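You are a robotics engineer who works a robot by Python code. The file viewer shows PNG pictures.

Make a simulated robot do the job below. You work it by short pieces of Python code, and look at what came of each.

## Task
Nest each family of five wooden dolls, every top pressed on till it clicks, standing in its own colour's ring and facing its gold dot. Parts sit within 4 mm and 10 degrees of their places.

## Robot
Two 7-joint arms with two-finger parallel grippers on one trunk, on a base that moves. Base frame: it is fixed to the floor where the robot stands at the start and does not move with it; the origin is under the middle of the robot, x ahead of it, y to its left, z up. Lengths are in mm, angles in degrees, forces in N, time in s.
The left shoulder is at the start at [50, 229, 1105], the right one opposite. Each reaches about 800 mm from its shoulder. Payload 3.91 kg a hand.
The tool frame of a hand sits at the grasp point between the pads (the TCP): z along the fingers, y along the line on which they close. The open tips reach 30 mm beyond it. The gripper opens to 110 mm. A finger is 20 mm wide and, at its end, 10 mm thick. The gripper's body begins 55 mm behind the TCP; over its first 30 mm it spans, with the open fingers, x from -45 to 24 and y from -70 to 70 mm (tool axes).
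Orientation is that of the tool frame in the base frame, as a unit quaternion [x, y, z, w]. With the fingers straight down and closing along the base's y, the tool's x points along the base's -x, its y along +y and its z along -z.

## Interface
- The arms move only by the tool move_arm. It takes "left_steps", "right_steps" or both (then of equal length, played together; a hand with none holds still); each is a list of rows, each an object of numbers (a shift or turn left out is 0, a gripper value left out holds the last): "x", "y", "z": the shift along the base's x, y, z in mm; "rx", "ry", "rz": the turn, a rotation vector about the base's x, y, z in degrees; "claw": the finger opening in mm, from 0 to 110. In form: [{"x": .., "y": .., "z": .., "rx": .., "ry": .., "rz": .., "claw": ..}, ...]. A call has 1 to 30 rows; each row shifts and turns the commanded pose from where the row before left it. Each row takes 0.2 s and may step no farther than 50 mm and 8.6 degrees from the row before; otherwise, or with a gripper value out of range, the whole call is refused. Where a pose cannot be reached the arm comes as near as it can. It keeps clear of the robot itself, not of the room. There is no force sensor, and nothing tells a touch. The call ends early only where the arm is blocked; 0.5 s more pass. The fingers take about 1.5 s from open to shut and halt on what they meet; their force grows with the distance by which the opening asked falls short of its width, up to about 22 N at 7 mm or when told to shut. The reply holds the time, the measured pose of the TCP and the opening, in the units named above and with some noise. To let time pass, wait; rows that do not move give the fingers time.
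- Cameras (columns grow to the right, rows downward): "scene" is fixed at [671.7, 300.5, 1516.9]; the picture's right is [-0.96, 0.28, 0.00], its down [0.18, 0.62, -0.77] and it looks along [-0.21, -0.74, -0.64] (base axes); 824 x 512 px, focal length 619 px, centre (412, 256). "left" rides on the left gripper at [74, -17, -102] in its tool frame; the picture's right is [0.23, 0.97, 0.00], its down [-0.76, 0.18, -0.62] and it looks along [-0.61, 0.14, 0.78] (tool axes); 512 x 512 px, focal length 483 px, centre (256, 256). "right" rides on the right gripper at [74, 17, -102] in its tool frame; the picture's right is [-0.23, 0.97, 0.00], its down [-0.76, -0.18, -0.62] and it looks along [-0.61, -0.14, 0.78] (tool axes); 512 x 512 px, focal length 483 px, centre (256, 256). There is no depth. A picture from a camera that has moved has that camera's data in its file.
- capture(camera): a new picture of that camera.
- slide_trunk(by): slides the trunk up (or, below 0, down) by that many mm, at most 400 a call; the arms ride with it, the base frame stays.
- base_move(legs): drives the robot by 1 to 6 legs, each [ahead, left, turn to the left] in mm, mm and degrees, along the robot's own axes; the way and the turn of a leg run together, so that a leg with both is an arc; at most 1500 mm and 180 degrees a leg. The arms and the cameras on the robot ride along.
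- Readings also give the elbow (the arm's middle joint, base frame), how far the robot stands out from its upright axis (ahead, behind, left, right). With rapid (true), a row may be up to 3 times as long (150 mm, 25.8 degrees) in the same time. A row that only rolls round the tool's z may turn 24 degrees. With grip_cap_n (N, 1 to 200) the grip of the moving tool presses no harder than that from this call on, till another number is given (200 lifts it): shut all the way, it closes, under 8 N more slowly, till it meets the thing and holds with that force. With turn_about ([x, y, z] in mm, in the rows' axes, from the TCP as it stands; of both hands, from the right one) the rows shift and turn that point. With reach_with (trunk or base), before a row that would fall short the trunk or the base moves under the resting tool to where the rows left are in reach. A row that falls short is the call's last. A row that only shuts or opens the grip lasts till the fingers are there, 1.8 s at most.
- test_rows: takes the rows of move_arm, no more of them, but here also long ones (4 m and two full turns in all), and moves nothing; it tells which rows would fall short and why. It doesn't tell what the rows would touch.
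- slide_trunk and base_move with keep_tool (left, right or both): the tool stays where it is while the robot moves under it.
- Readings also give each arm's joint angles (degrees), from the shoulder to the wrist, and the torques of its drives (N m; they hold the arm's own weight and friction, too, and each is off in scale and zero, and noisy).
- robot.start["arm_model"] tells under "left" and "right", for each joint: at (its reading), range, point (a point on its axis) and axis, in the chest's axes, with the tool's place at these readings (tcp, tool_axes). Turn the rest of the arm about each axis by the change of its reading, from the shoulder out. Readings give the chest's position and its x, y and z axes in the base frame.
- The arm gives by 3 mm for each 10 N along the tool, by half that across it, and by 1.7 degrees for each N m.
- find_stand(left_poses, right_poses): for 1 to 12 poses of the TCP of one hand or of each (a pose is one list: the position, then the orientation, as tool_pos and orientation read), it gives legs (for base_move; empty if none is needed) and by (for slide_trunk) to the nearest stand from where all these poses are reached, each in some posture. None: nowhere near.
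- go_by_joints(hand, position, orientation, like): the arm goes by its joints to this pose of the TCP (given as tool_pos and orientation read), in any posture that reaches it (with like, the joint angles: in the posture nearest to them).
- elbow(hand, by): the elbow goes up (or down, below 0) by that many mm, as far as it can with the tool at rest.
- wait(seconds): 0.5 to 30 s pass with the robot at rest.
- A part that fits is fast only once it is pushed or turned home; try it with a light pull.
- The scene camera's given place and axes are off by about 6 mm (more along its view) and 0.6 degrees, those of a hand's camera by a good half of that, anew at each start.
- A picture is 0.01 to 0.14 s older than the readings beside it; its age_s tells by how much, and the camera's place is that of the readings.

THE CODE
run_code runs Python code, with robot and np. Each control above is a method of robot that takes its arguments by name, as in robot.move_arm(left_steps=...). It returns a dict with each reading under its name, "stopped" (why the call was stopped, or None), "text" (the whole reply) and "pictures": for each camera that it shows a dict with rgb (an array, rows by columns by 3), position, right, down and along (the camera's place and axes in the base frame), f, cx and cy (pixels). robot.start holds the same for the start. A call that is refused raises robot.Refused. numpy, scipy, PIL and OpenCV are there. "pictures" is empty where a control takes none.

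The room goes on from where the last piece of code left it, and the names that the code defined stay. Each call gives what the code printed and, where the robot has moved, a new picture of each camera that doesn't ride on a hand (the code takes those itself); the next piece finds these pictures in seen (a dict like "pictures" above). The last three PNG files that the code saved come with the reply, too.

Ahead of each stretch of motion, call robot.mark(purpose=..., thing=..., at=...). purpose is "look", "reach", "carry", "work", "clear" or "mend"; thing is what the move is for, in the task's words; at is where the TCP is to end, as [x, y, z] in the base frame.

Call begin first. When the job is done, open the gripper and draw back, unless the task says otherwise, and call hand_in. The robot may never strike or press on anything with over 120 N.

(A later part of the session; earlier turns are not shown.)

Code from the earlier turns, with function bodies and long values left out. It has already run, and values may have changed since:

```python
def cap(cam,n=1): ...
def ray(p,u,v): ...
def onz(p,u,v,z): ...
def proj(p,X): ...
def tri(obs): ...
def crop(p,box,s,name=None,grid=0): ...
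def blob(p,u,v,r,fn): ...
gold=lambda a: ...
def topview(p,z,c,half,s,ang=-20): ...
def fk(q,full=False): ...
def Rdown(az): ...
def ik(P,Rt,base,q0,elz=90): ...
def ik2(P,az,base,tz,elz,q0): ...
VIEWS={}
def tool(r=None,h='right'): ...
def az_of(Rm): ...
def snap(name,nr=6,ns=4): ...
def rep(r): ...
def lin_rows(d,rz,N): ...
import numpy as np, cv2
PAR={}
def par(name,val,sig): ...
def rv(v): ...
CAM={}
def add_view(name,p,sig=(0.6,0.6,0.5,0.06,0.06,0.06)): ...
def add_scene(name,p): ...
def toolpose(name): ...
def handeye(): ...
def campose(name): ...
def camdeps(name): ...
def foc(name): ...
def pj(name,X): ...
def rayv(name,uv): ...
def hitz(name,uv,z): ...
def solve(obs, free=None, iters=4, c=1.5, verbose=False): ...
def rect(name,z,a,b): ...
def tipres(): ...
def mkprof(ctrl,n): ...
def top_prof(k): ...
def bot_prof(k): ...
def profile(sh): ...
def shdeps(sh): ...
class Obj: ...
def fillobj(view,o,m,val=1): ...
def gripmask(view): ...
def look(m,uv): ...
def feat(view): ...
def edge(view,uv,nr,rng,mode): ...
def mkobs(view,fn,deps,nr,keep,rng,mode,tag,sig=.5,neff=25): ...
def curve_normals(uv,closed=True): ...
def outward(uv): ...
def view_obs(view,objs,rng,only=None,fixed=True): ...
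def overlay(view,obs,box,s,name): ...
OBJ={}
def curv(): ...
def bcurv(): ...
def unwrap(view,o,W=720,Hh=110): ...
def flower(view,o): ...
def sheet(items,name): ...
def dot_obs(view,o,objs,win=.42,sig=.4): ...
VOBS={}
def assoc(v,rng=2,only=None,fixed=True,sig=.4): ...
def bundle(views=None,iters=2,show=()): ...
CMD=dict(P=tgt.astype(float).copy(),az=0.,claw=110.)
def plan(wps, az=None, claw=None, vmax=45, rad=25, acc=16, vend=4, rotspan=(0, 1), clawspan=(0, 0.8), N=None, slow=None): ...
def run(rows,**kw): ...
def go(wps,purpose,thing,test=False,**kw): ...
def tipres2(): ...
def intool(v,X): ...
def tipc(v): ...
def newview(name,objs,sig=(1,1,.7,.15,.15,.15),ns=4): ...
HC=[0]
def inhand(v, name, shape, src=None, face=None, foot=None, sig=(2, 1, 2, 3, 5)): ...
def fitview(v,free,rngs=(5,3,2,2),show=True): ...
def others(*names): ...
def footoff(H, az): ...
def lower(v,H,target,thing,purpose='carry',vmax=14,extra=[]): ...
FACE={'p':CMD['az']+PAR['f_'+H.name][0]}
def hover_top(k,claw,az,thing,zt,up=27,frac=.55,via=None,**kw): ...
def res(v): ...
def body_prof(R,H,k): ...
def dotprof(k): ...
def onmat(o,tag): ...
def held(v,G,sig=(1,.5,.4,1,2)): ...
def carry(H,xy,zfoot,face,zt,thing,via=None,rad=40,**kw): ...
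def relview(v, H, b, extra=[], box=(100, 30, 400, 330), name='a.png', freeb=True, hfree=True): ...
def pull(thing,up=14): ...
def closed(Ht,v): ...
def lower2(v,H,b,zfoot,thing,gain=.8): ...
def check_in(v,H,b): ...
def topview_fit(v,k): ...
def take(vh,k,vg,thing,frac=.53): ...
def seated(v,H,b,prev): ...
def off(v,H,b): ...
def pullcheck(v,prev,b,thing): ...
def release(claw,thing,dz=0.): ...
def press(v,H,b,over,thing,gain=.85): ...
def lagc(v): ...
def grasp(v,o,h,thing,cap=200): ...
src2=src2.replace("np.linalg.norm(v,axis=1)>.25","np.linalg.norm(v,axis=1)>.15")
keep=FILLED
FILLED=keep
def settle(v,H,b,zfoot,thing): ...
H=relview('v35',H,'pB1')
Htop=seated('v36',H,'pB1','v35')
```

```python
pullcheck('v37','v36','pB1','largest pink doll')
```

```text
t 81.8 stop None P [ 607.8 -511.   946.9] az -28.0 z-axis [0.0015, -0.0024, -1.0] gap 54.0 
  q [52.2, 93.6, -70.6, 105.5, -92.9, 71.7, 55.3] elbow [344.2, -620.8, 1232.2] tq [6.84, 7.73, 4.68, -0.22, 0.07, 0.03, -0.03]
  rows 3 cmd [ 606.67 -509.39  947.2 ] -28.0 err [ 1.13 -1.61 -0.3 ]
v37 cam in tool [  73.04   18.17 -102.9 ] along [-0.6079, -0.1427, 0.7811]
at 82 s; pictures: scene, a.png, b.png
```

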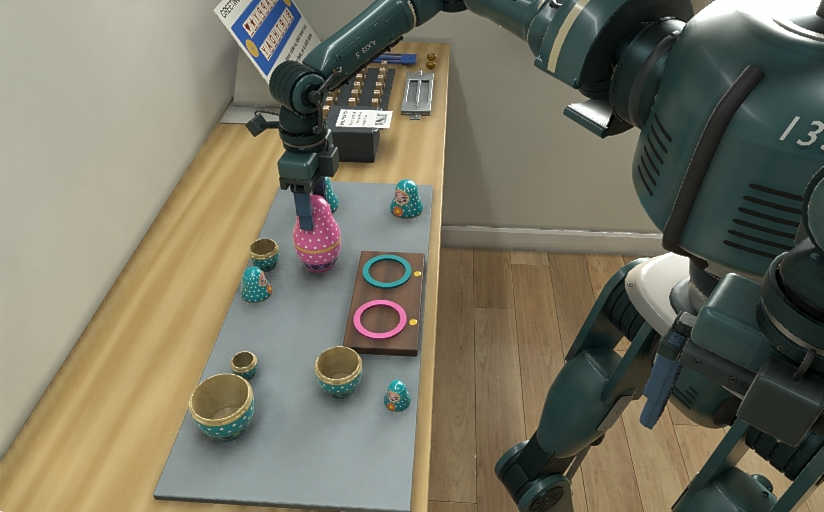

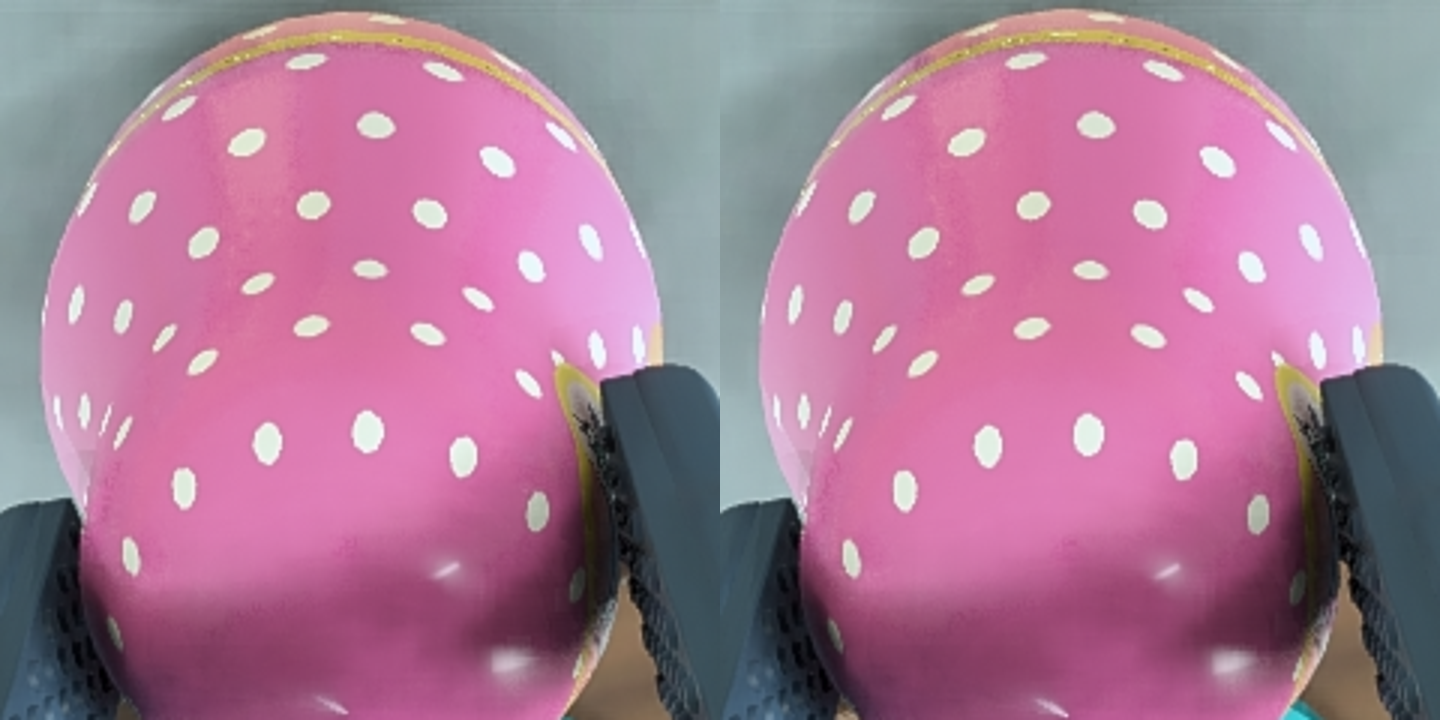

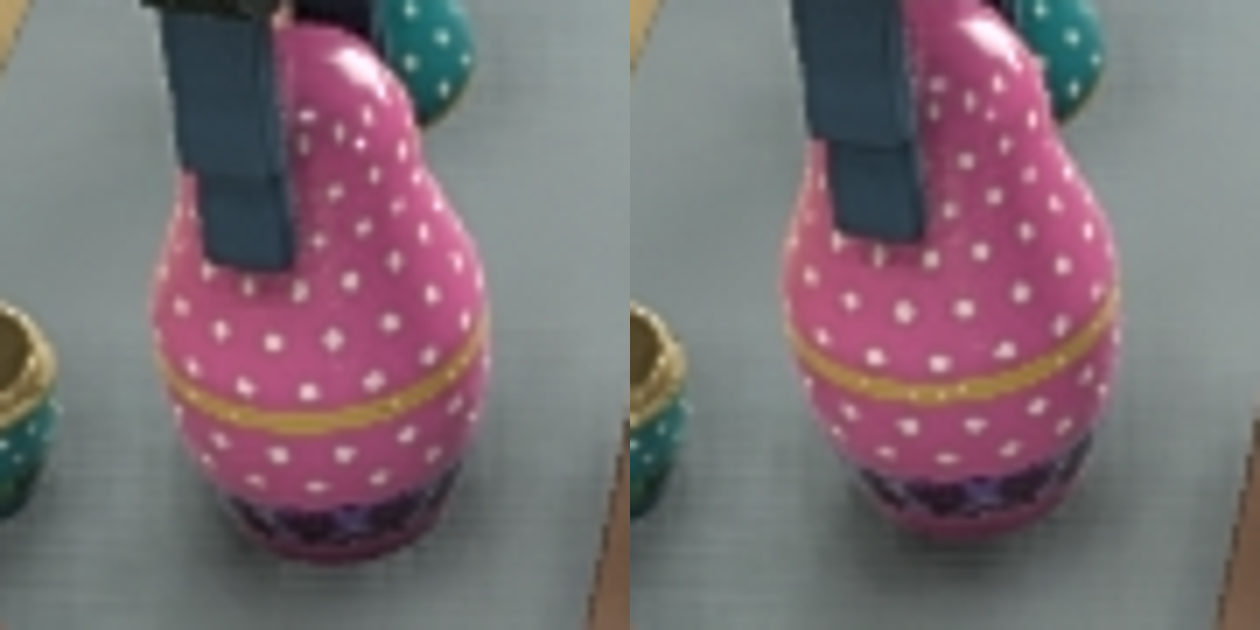

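```python
H=closed(Htop,'v36');del OBJ['pB1']
d=PAR['dotP']-PAR['ringP'];FT=np.degrees(np.arctan2(d[1],d[0]));print(FT)
carry(H,PAR['ringP'],30,FT-360,48,'pink family',rad=25,rotspan=(.1,.92),vmax=32)
def ringview(v,H,c):
    H=inhand(list(CAM)[-1],H.name[:3],H.shape,H,sig=(1.5,.7,.5,1,2));p=newview(v,others()+[H])
    fitview(v,[],rngs=(5,3),show=False);ob=fitview(v,[H.p,'f_'+H.name],rngs=(3,2,2))
    P,R=H.pose(v);print('foot-ring',P-np.r_[PAR['ring'+c],PAR['zb']],'tilt',np.degrees(R[:2,2]),'face %.1f'%((az_of(R)+PAR['f_'+H.name][0])%360))
    overlay(v,ob,(0,0,512,360),3,'a.png');u,w=pj('s0',np.r_[PAR['ring'+c],PAR['zb']+40]).astype(int);crop(p['scene'],(u-60,w-65,u+60,w+55),7,'b.png');return H
H=ringview('v38',H,'P')
```

```text
160.57557349711922
t 84.4 stop None P [ 538.5 -344.9  969.8] az -91.8 z-axis [-0.0014, 0.0014, -1.0] gap 54.0 
  q [51.6, 82.0, -64.6, 132.0, -102.2, 83.8, 155.7] elbow [394.6, -606.5, 1195.5] tq [6.65, 5.79, 3.9, 1.2, 0.0, -0.19, -0.03]
  rows 11 cmd [ 540.8  -345.    969.46] -92.0 err [-2.3   0.1   0.34]
v38 cam in tool [  75.41   16.6  -101.58] along [-0.6088, -0.1431, 0.7803]
pose_v38 [ 0.55 -0.55 -0.17  0.07  0.01  0.09] [0.11 0.22 0.21 0.08 0.04 0.03]
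o_pT1h27 [ -1.04   0.35 128.03  -0.21  -0.48] [0.11 0.11 0.14 0.06 0.07]
f_pT1h27 [-107.5] [0.09]
[('tB2:sil', 14, 0.14), ('tB2:rim', 34, 0.08), ('tB1:sil', 22, 0.08), ('tB1:seam', 6, 0.08), ('tT4:sil', 49, 0.23), ('pT1h27:sil', 86, 0.34), ('ringP1', 6, 0.28), ('dotP', 9, 0.15), ('mat1', 12, 0.35), ('board0', 11, 0.18), ('board1', 16, 0.79), ('tT4:dots', 12, 0.14), ('pT1h27:dots', 28, 0.16)]
foot-ring [-1.65 -0.96 14.5 ] tilt [ 0.25 -0.71] face 160.8
at 84 s; pictures: scene, a.png, b.png
```

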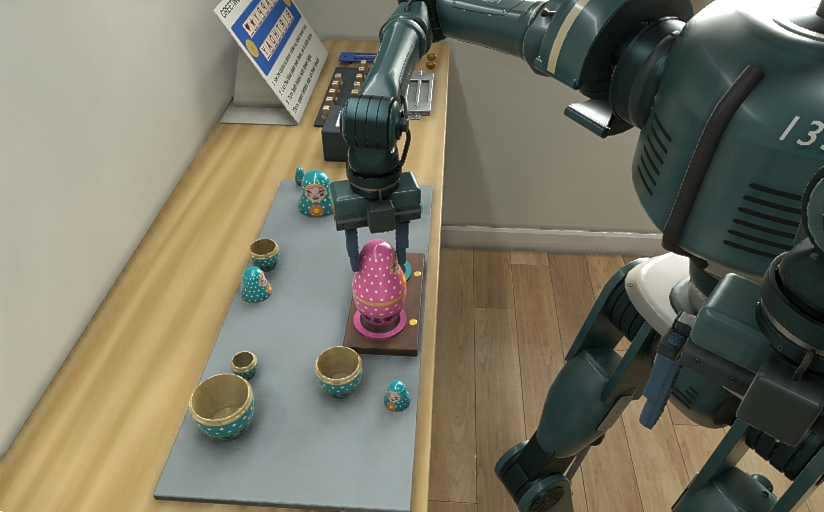

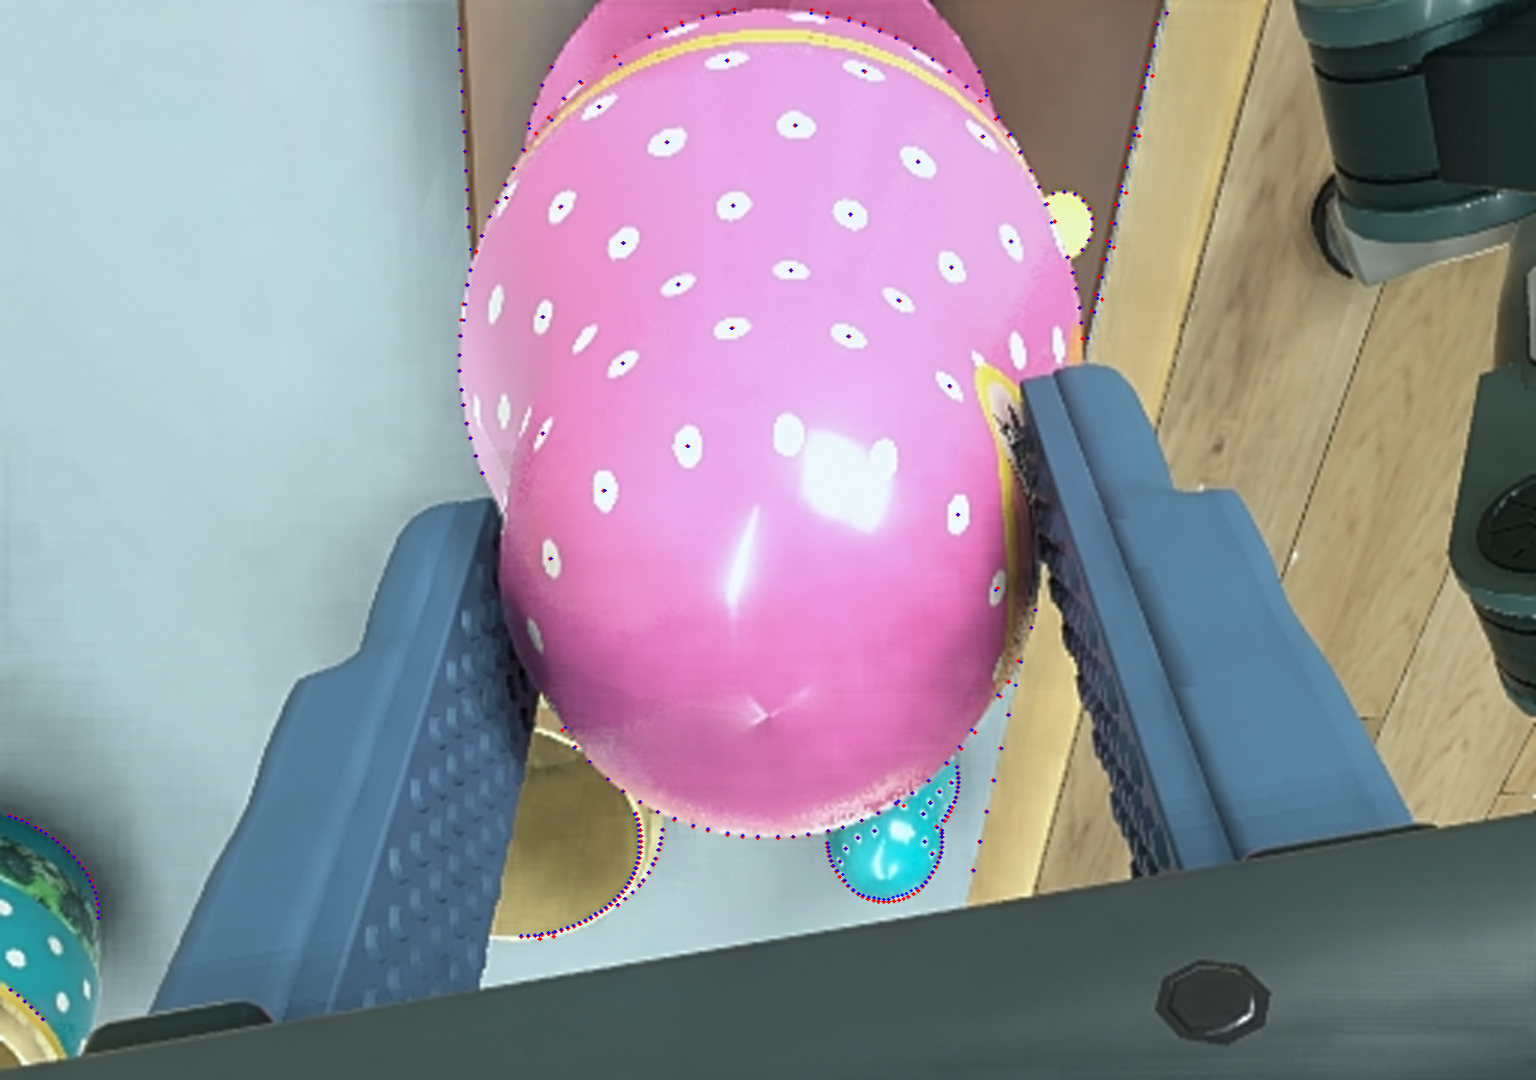

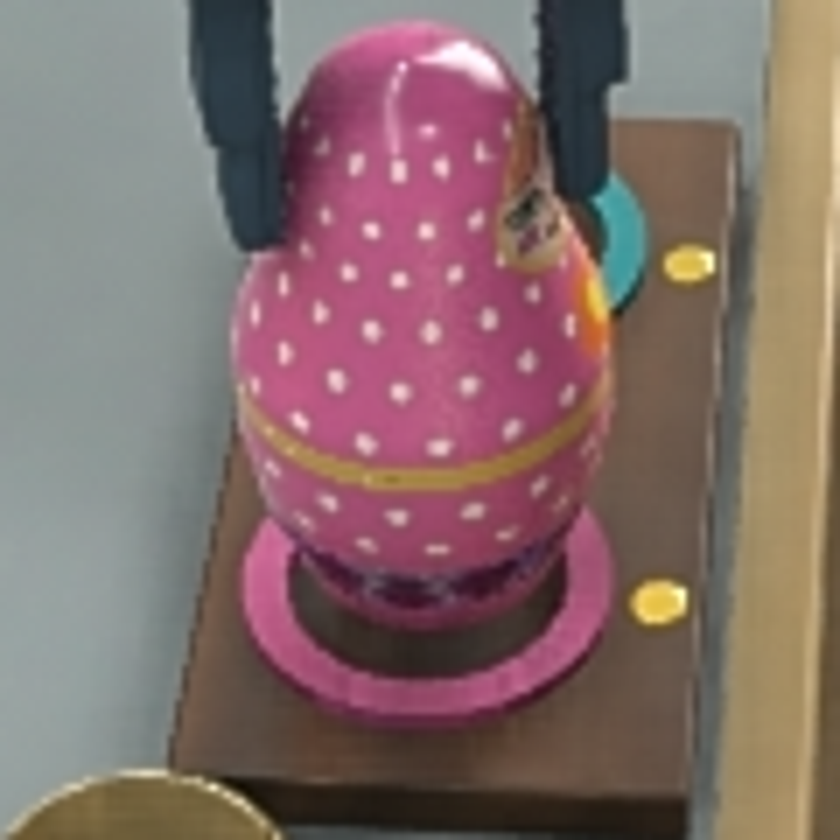

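```python
def setring(v,H,c,thing):
    T=np.r_[PAR['ring'+c],PAR['zb']-.4]+lagc(v)*[.8,.8,1];return lower(v,H,T,thing,vmax=6)
setring('v38',H,'P','pink family')
H=ringview('v39',H,'P')
```

```text
shift [  0.95   0.8  -14.88]
t 85.3 stop None P [ 540.8 -345.2  955.9] az -91.6 z-axis [-0.0014, 0.0014, -1.0] gap 54.0 
  q [49.9, 81.3, -65.7, 130.9, -104.4, 82.0, 155.5] elbow [394.2, -605.5, 1192.2] tq [6.6, 5.13, 3.69, 1.1, 0.03, 0.2, 0.03]
  rows 3 cmd [ 541.74 -344.2   954.58] -92.0 err [-0.94 -1.    1.32]
v39 cam in tool [  74.56   16.94 -100.68] along [-0.6073, -0.1442, 0.7813]
pose_v39 [-0.35 -0.97 -0.31  0.09 -0.01  0.02] [0.1  0.18 0.17 0.07 0.04 0.02]
o_pT1h28 [ -0.83   0.31 128.04  -0.19  -0.36] [0.11 0.1  0.14 0.06 0.07]
f_pT1h28 [-107.5] [0.08]
[('tB2:sil', 14, 0.14), ('tB2:rim', 34, 0.05), ('tB2:seam', 5, 0.12), ('tB1:sil', 17, 0.09), ('tT4:sil', 32, 0.12), ('pT1h28:sil', 86, 0.34), ('ringP1', 5, 0.37), ('dotP', 11, 0.13), ('mat1', 13, 0.3), ('board0', 12, 0.09), ('board1', 16, 0.71), ('tT4:dots', 26, 0.13), ('pT1h28:dots', 28, 0.15)]
foot-ring [-0.2  -1.61 -0.06] tilt [ 0.18 -0.57] face 160.8
at 85 s; pictures: scene, a.png, b.png
```

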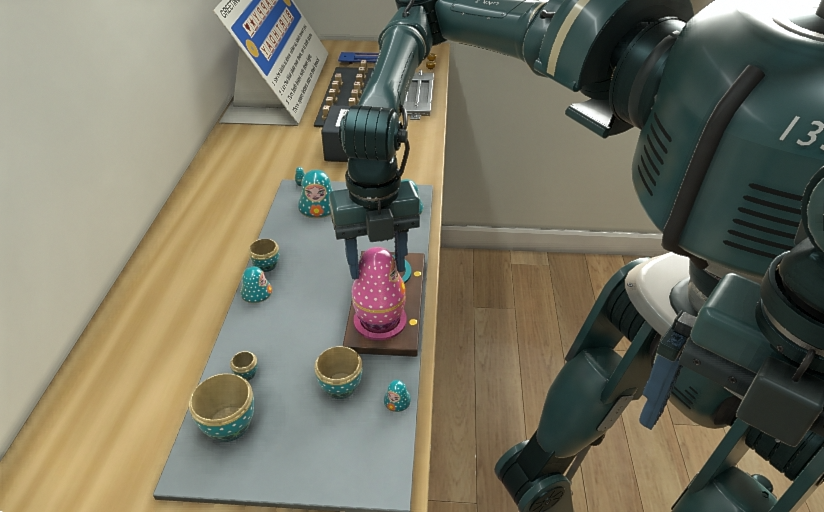

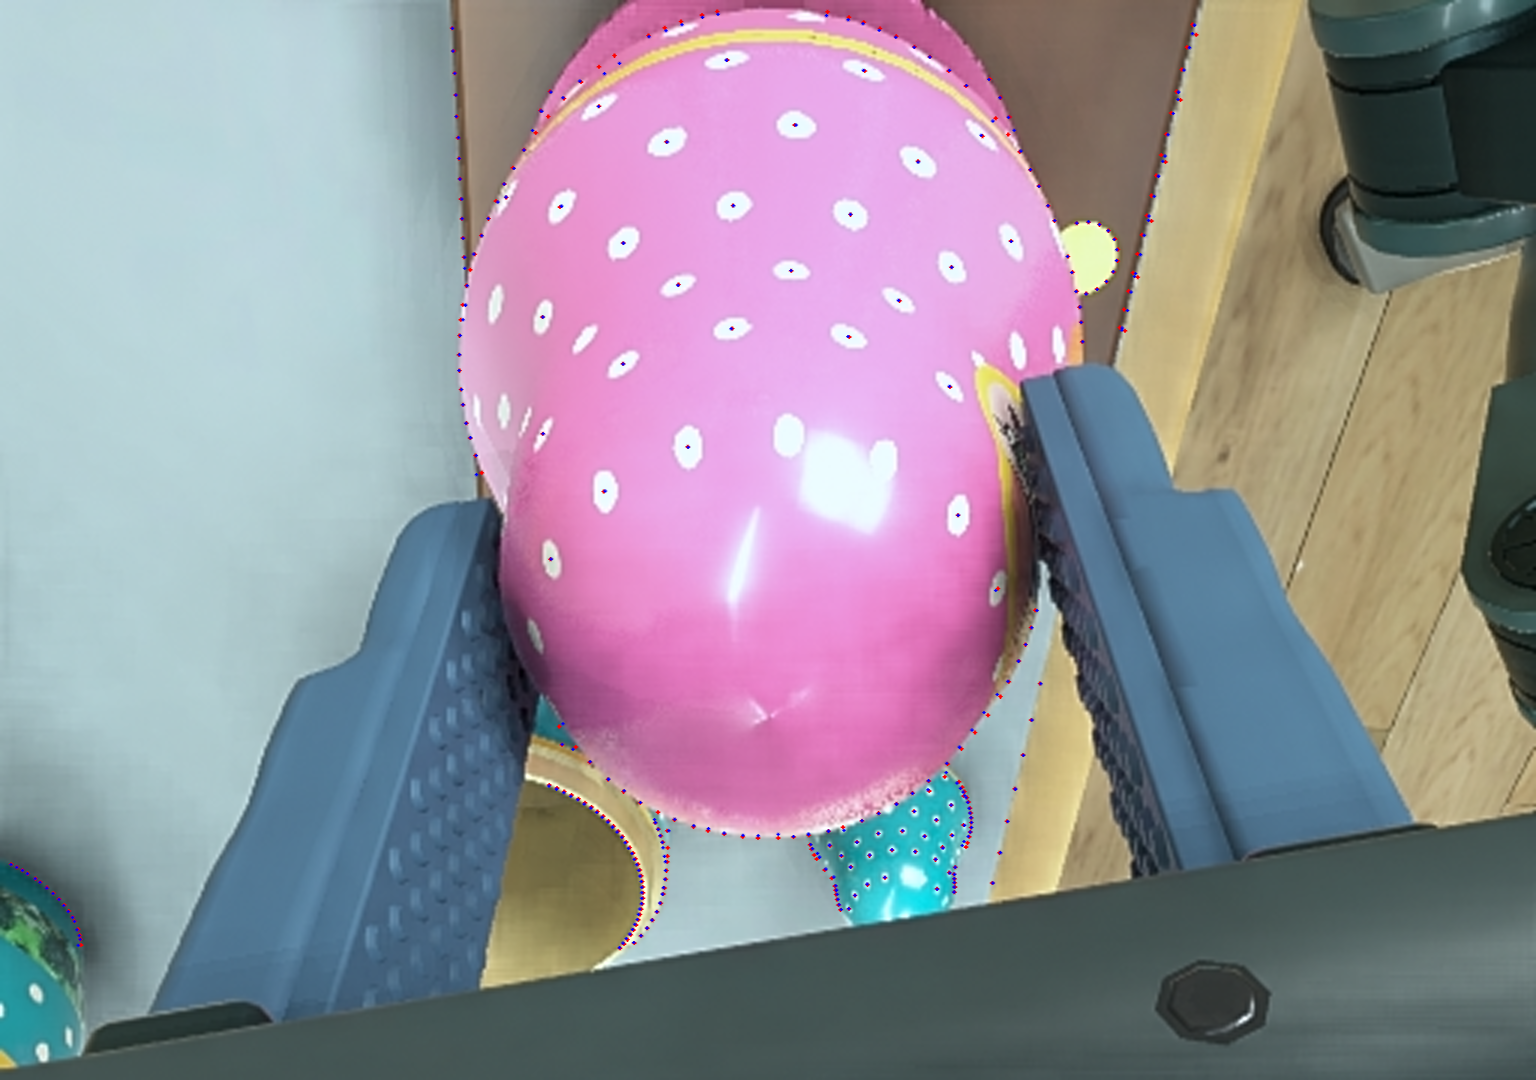

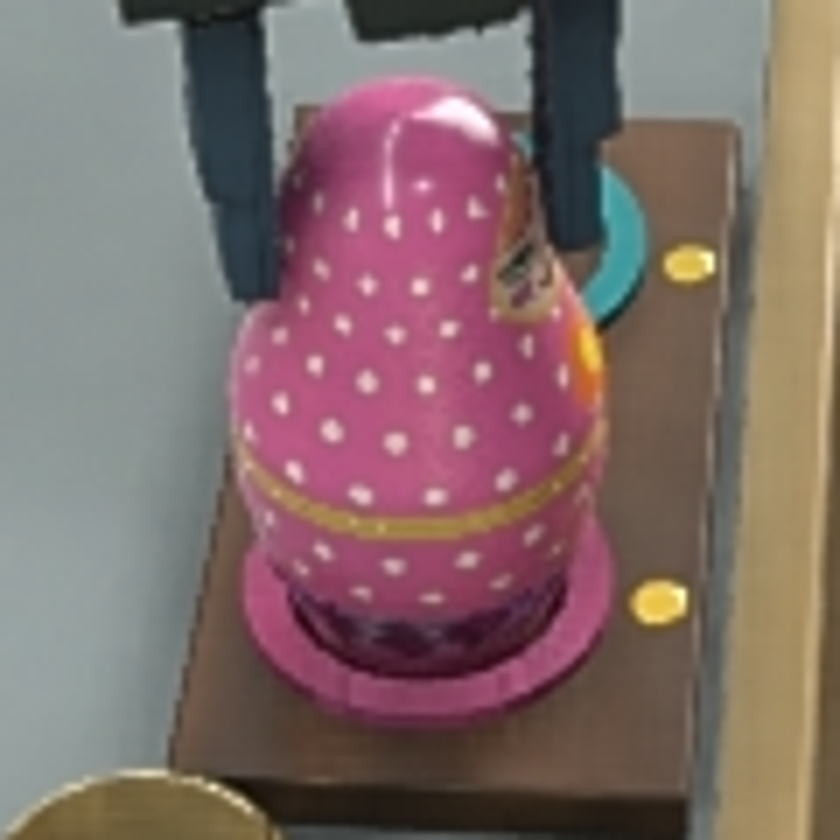

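```python
P,R=H.pose('v39');par('o_pD1',np.r_[P[:2],PAR['zb'],0,0],[2,2,1,.5,.5]);par('f_pD1',160.7,5)
release(72,'pink family')
OBJ['pD1']=Obj('pD1','D1','free')
zm=PAR['zm'][0];A=CMD['P'].copy();B=np.r_[PAR['o_t5'],zm+39.5+12+30]
rows=plan([[A[0],A[1],1020],[A[0]+12,A[1]-90,1020],[B[0],B[1],955],B],az=-65,rad=38,rotspan=(.25,.85),slow=(12,9))
for w in rows[6:]: w['claw']=34.
print(robot.test_rows(right_steps=rows)['text'],len(rows))
```

```text
t 85.8 stop None P [ 540.9 -346.1  954.5] az -91.8 z-axis [-0.0014, 0.0014, -1.0] gap 72.2 
  q [49.8, 81.3, -65.8, 130.8, -104.6, 81.9, 155.5] elbow [390.1, -602.9, 1191.9] tq [6.85, 5.5, 3.75, 1.36, 0.03, -0.05, -0.01]
  rows 1 cmd [ 541.74 -344.2   954.58] -92.0 err [-0.84 -1.9  -0.08]
every row is in reach 16
at 86 s; pictures: scene
```

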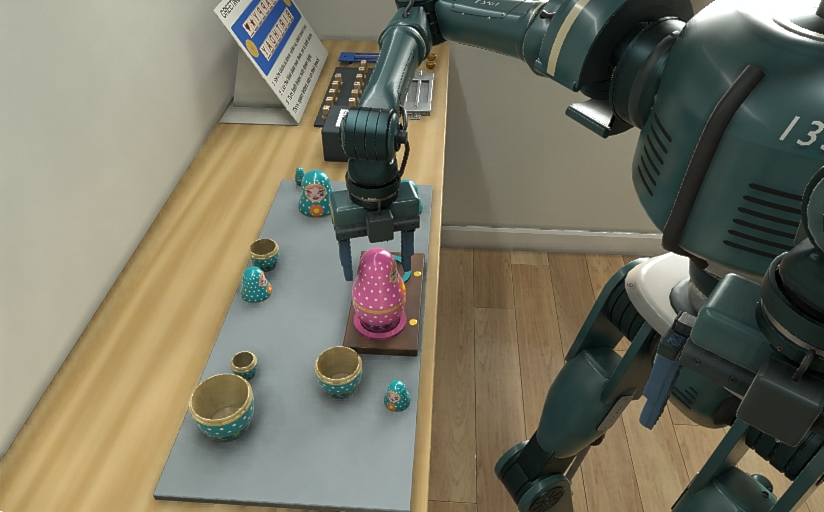

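```python
robot.mark(purpose='reach',thing='smallest teal doll',at=B.tolist());run(rows)
p=newview('v40',others());fitview('v40',[],rngs=(5,3),show=False);ob=fitview('v40',['o_t5'],rngs=(5,3,2));print('flower',flower('v40',OBJ['t5']));overlay('v40',ob,(0,0,512,360),3,'a.png')
sheet([('v40',OBJ['t5'])],'b.png')
```

```text
t 89.4 stop None P [ 599.5 -773.6  891.4] az -65.3 z-axis [-0.0006, 0.0028, -1.0] gap 33.9 
  q [50.1, 84.9, -82.8, 43.3, -67.1, 65.9, 32.9] elbow [377.0, -610.7, 1197.7] tq [5.16, 10.37, 2.53, -2.06, -0.04, -0.18, 0.06]
  rows 16 cmd [ 602.01 -772.47  892.51] -65.0 err [-2.51 -1.13 -1.11]
v40 cam in tool [  74.83   16.81 -101.52] along [-0.6072, -0.1412, 0.782]
pose_v40 [ 0.85  0.12 -0.24 -0.01  0.04  0.05] [0.16 0.25 0.19 0.12 0.11 0.07]
o_t5 [ 602.11 -772.01] [0.11 0.13]
[('t5:sil', 110, 0.27), ('tT1:sil', 23, 0.09), ('mat0', 21, 0.11), ('tT1:dots', 15, 0.09)]
flower (np.float64(-20.8), 343, np.float64(0.998))
t5 v40 (np.float64(-20.8), 343, np.float64(0.998))
at 89 s; pictures: scene, a.png, b.png
```

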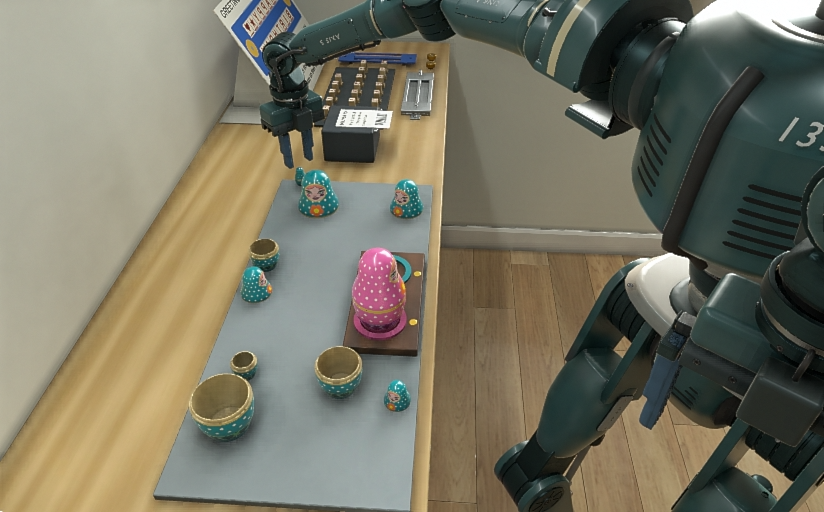

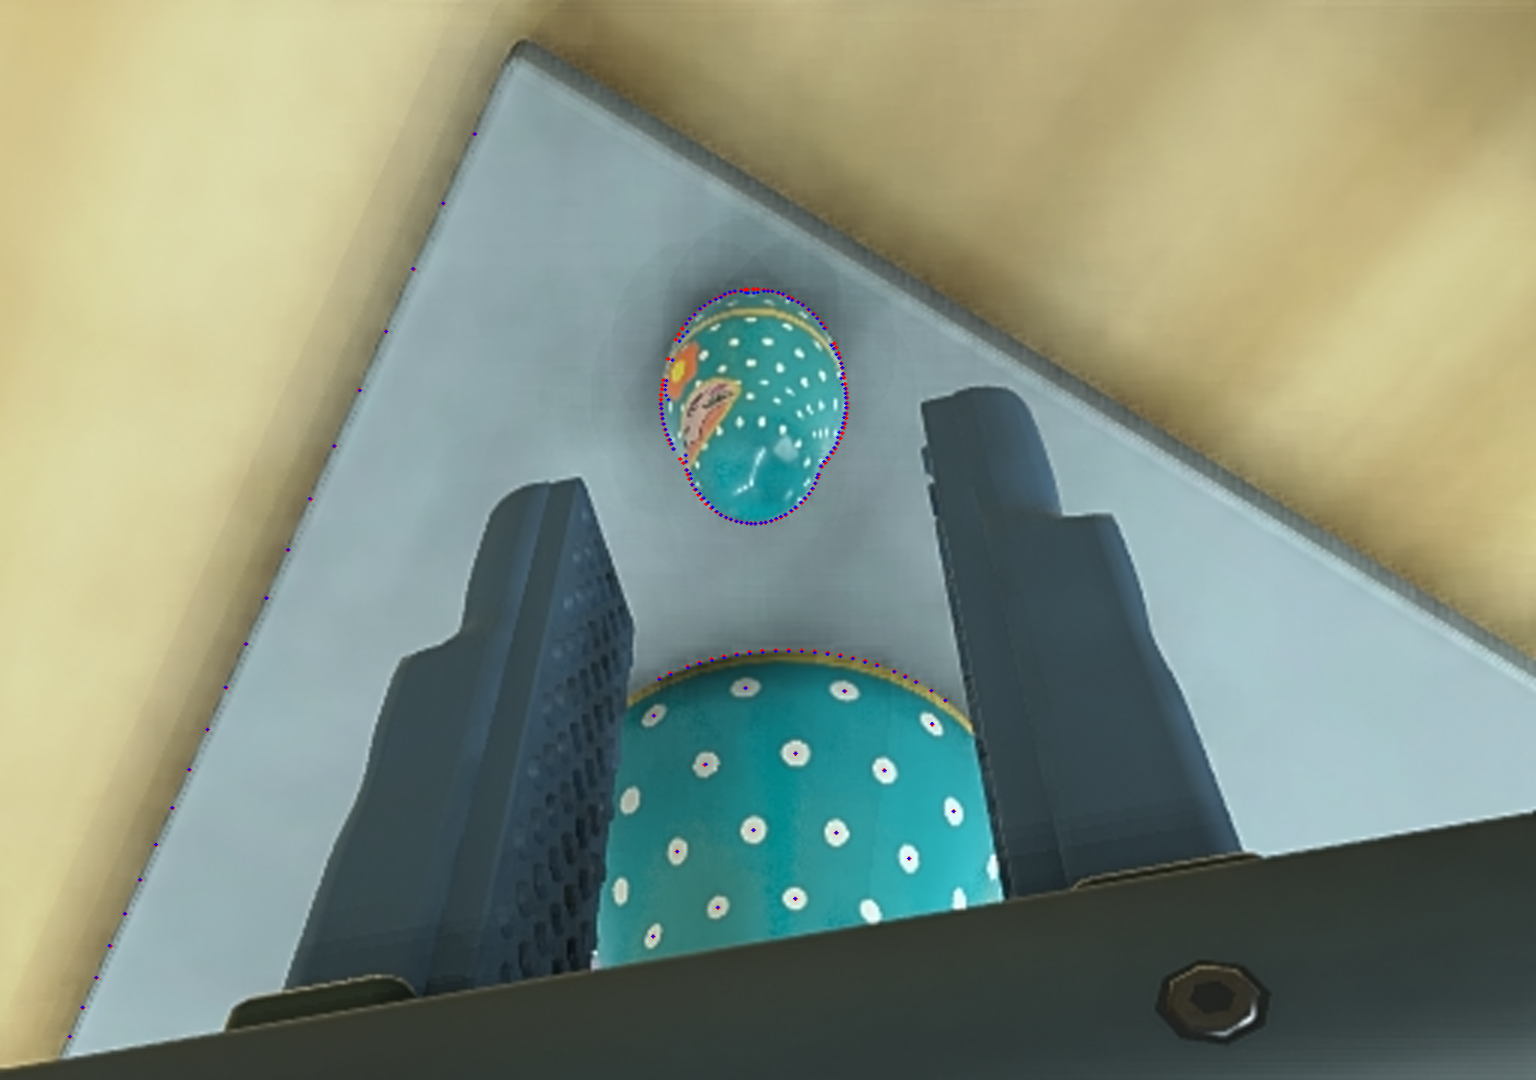

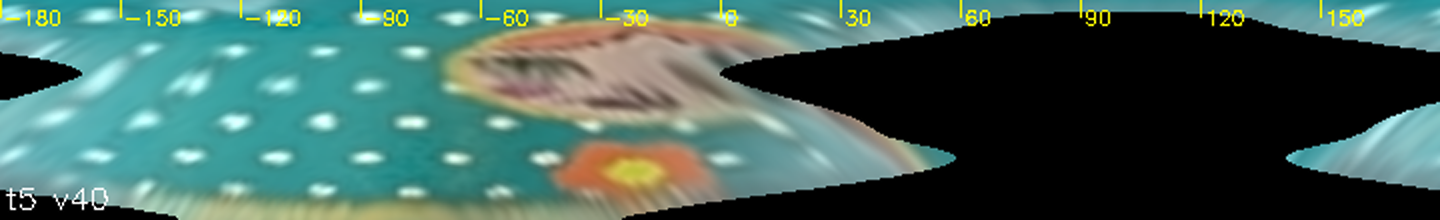

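```python
par('f_t5',-21,4);fitview('v40',['o_t5','f_t5'],rngs=(2,2))
grasp('v40',OBJ['t5'],28.6,'smallest teal doll',cap=12)
G=onmat(OBJ['t5'],'g');newview('v41',others('t5')+[G]);fitview('v41',[],rngs=(5,3),show=False);ob=fitview('v41',[G.p,'f_'+G.name],rngs=(4,3,2))
print('foot in tool',intool('v41',G.pose()[0]));overlay('v41',ob,(100,60,400,340),4,'a.png')
```

```text
pose_v40 [ 0.82  0.11 -0.26  0.    0.02  0.04] [0.15 0.23 0.19 0.11 0.1  0.07]
o_t5 [ 602.15 -772.01] [0.1  0.12]
f_t5 [-20.84] [0.32]
[('t5:sil', 109, 0.26), ('tT1:sil', 23, 0.14), ('mat0', 21, 0.13), ('t5:dots', 30, 0.12), ('tT1:dots', 15, 0.1)]
shift [  0.73   1.32 -21.79]
t 91.7 stop None P [ 602.7 -771.4  869.1] az -64.8 z-axis [0.0021, 0.0034, -1.0] gap 15.4 
  q [47.6, 81.9, -83.4, 40.0, -64.6, 63.8, 30.9] elbow [388.5, -604.2, 1187.4] tq [5.77, 11.19, 2.25, -2.1, -0.07, -0.05, -0.02]
  rows 5 cmd [ 602.74 -771.14  870.72] -65.0 err [-0.04 -0.26 -1.62]
v41 cam in tool [  74.54   18.09 -101.42] along [-0.6078, -0.1396, 0.7818]
pose_v41 [-0.37  0.19 -0.21  0.09  0.03  0.08] [0.2  0.41 0.32 0.11 0.12 0.08]
o_t5g [ 602.08 -772.25] [0.21 0.24]
f_t5g [-21.12] [0.43]
[('tT1:sil', 7, 0.05), ('t5g:sil', 54, 0.13), ('mat0', 18, 0.1), ('t5g:dots', 17, 0.12)]
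foot in tool [ 0.88  0.12 57.61]
at 92 s; pictures: scene, a.png
```

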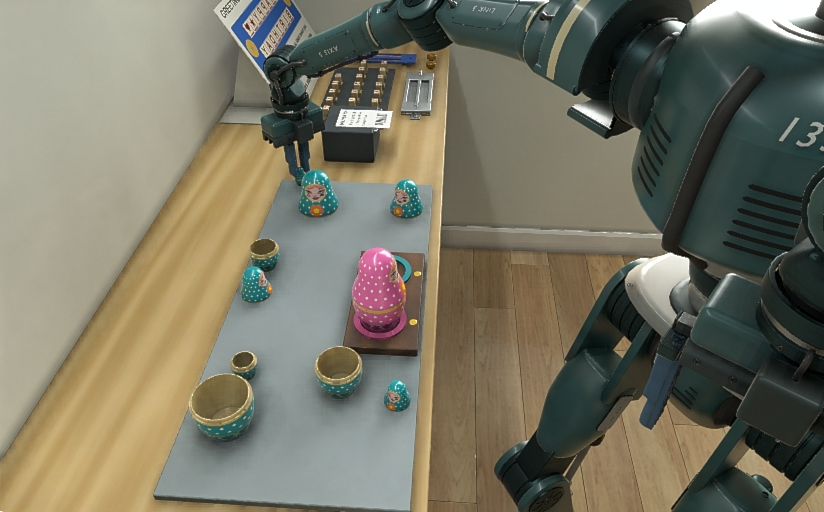

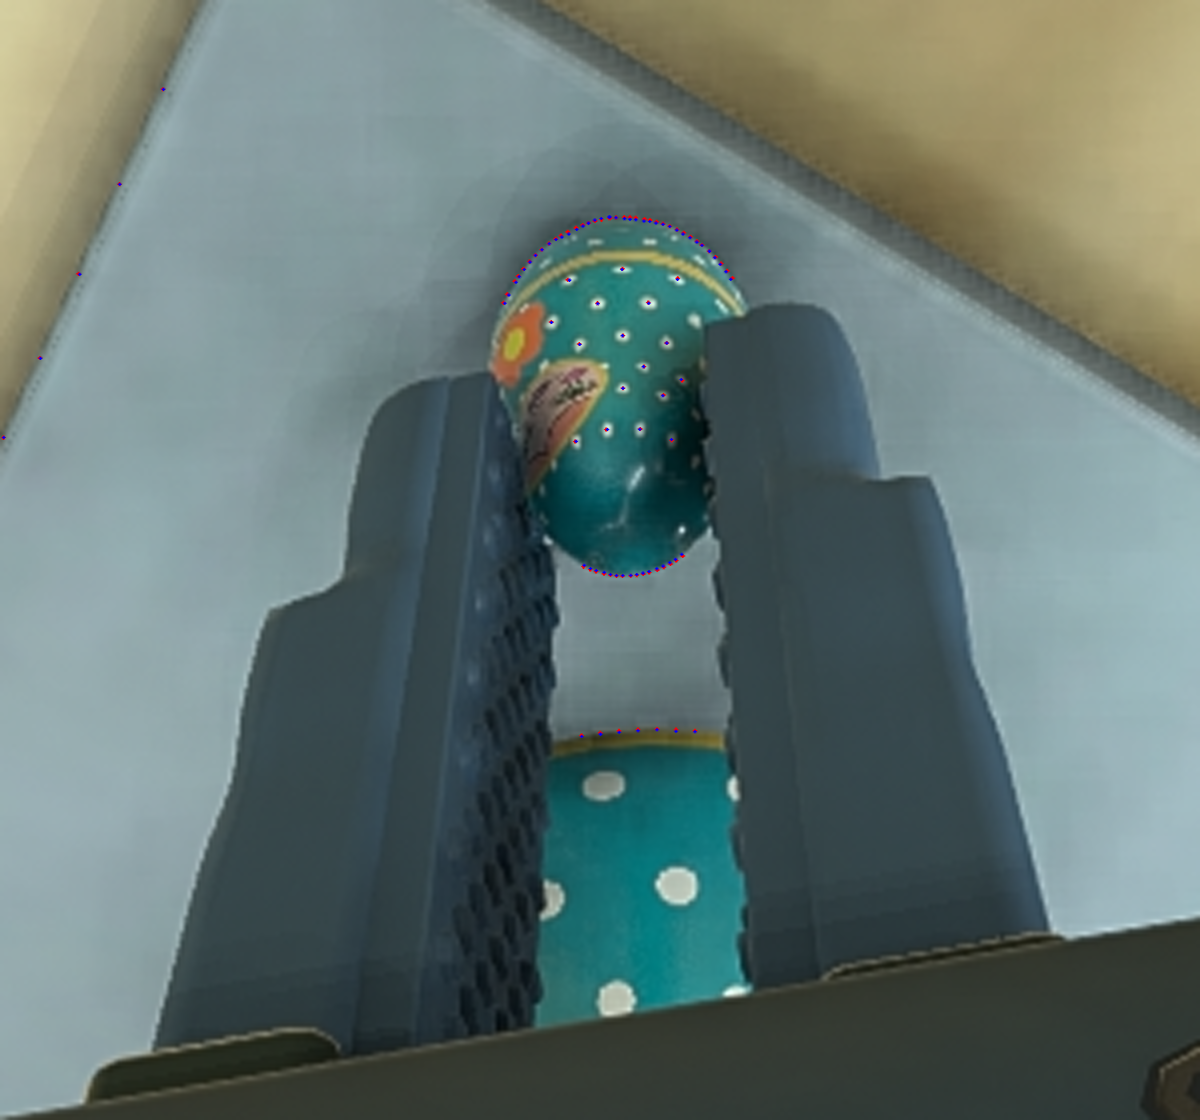

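```python
HC[0]+=1;H=inhand('v41','t5','S5',G,sig=(1,.5,.4,1,2));del OBJ['t5']
carry(H,PAR['o_tB4'],42,PAR['f_tT4'][0],98,'smallest teal doll',rad=35)
H=relview('v42',H,'tB4')
```

```text
t 95.7 stop None P [ 742.2 -309.   910.9] az 4.1 z-axis [0.0, 0.0, -1.0] gap 15.4 
  q [65.4, 50.3, -74.8, 79.2, -104.4, 83.2, 38.0] elbow [508.3, -493.0, 1143.9] tq [15.05, 2.95, 4.38, 1.39, -0.03, -0.14, 0.04]
  rows 18 cmd [ 743.98 -307.91  910.62] 4.1 err [-1.78 -1.09  0.28]
v42 cam in tool [  74.41   17.8  -101.4 ] along [-0.6095, -0.1402, 0.7803]
pose_v42 [-0.38  0.25 -0.03  0.07  0.01  0.01] [0.22 0.13 0.24 0.08 0.09 0.14]
o_t5hh31 [ 0.97  0.07 57.76 -0.11  0.59] [0.13 0.1  0.32 0.21 0.18]
f_t5hh31 [43.73] [0.43]
o_tB4 [ 745.   -307.88] [0.21 0.1 ]
[('tB4:sil', 99, 0.19), ('tB4:rim', 68, 0.08), ('tB4:seam', 29, 0.1), ('tB1:sil', 56, 0.31), ('tB1:rim', 51, 0.09), ('tB1:seam', 21, 0.18), ('tB1:floor', 29, 0.18), ('t5hh31:sil', 60, 0.11), ('t5hh31:dots', 17, 0.13)]
foot-bottom [-2.23 -1.25 41.91] tilt [-0.5  -0.02] face 48.0
at 96 s; pictures: scene, a.png
```

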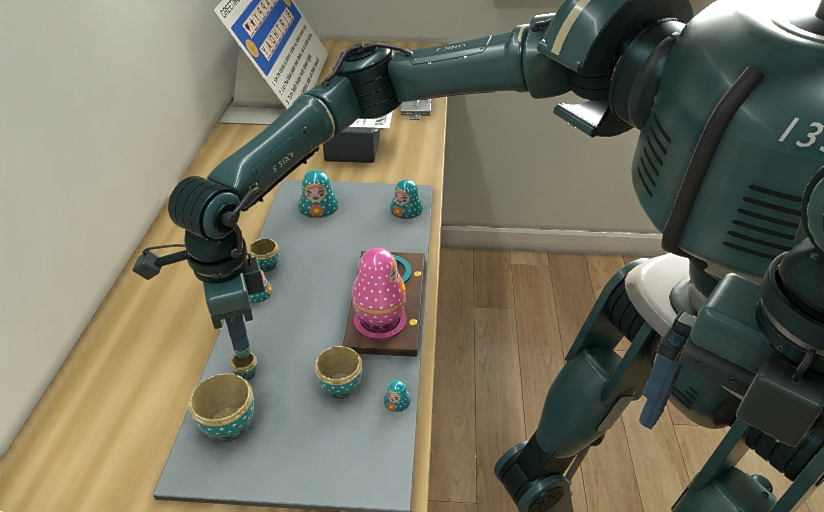

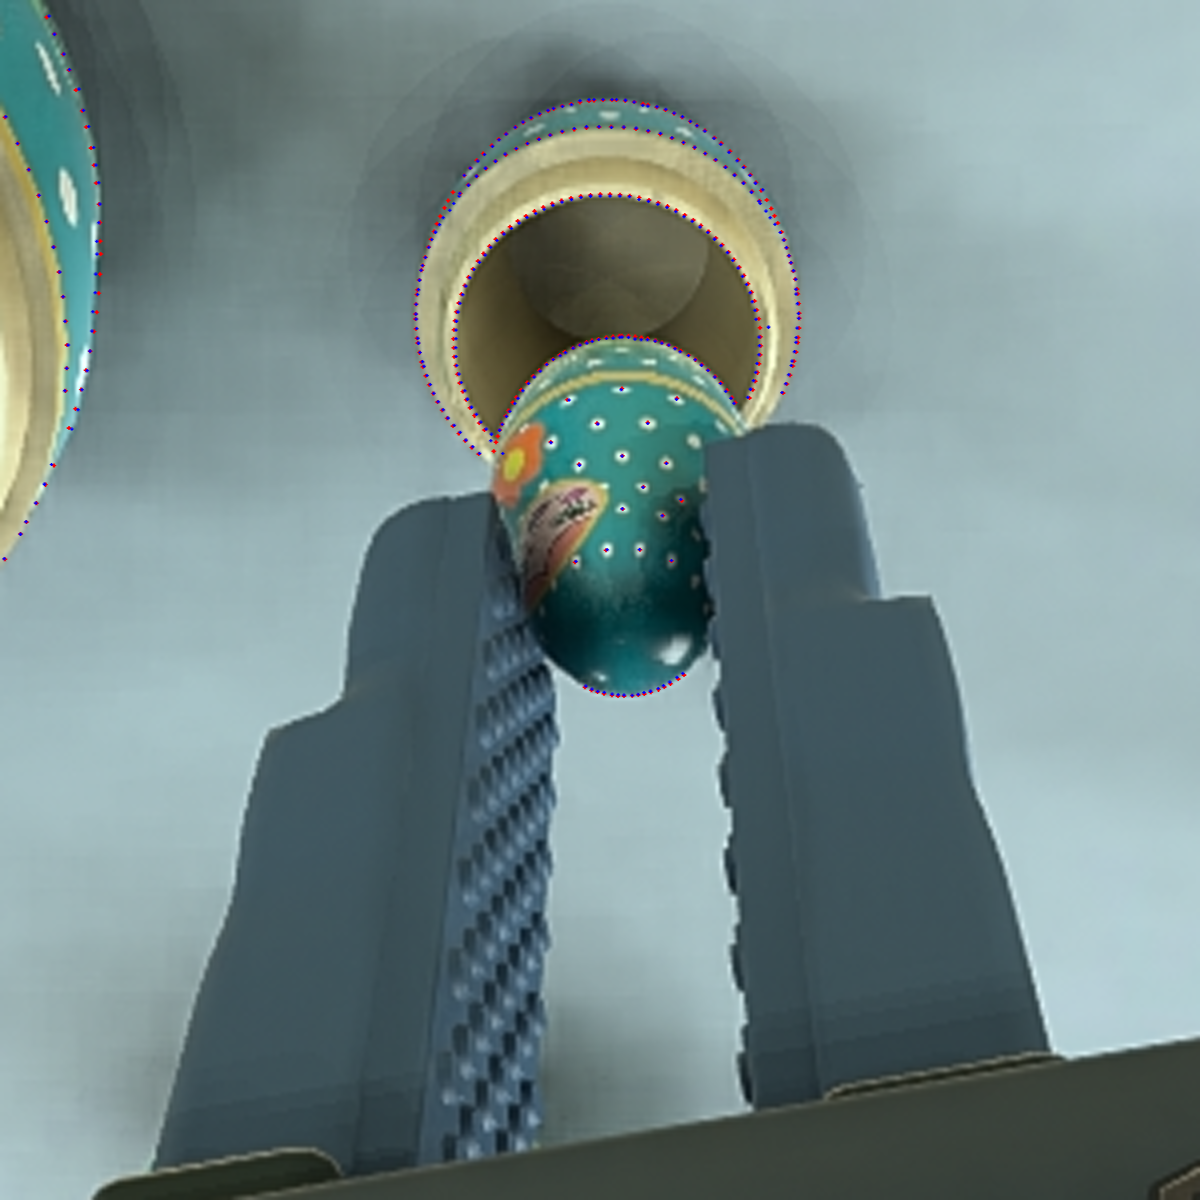

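```python
def lower2(v,H,b,zfoot,thing):
    return lower(v,H,OBJ[b].pose()[0]+[0,0,zfoot]+lagc(v),thing,vmax=18)
lower2('v42',H,'tB4',5.9,'smallest teal doll')
check_in('v43',H,'tB4')
```

```text
shift [  0.98   0.88 -35.99]
t 96.8 stop None P [ 744.9 -306.3  874.4] az 4.1 z-axis [0.0, 0.0, -1.0] gap 15.4 
  q [63.5, 48.2, -77.7, 74.9, -104.8, 78.2, 36.6] elbow [511.7, -483.9, 1130.1] tq [15.27, 3.32, 4.09, 1.44, -0.05, -0.18, -0.02]
  rows 4 cmd [ 744.96 -307.03  874.62] 4.1 err [-0.06  0.73 -0.22]
v43 cam in tool [  73.86   19.87 -101.5 ] along [-0.6091, -0.1411, 0.7805]
foot-bottom [ 0.49 -0.7   5.79]
at 97 s; pictures: scene, a.png
```

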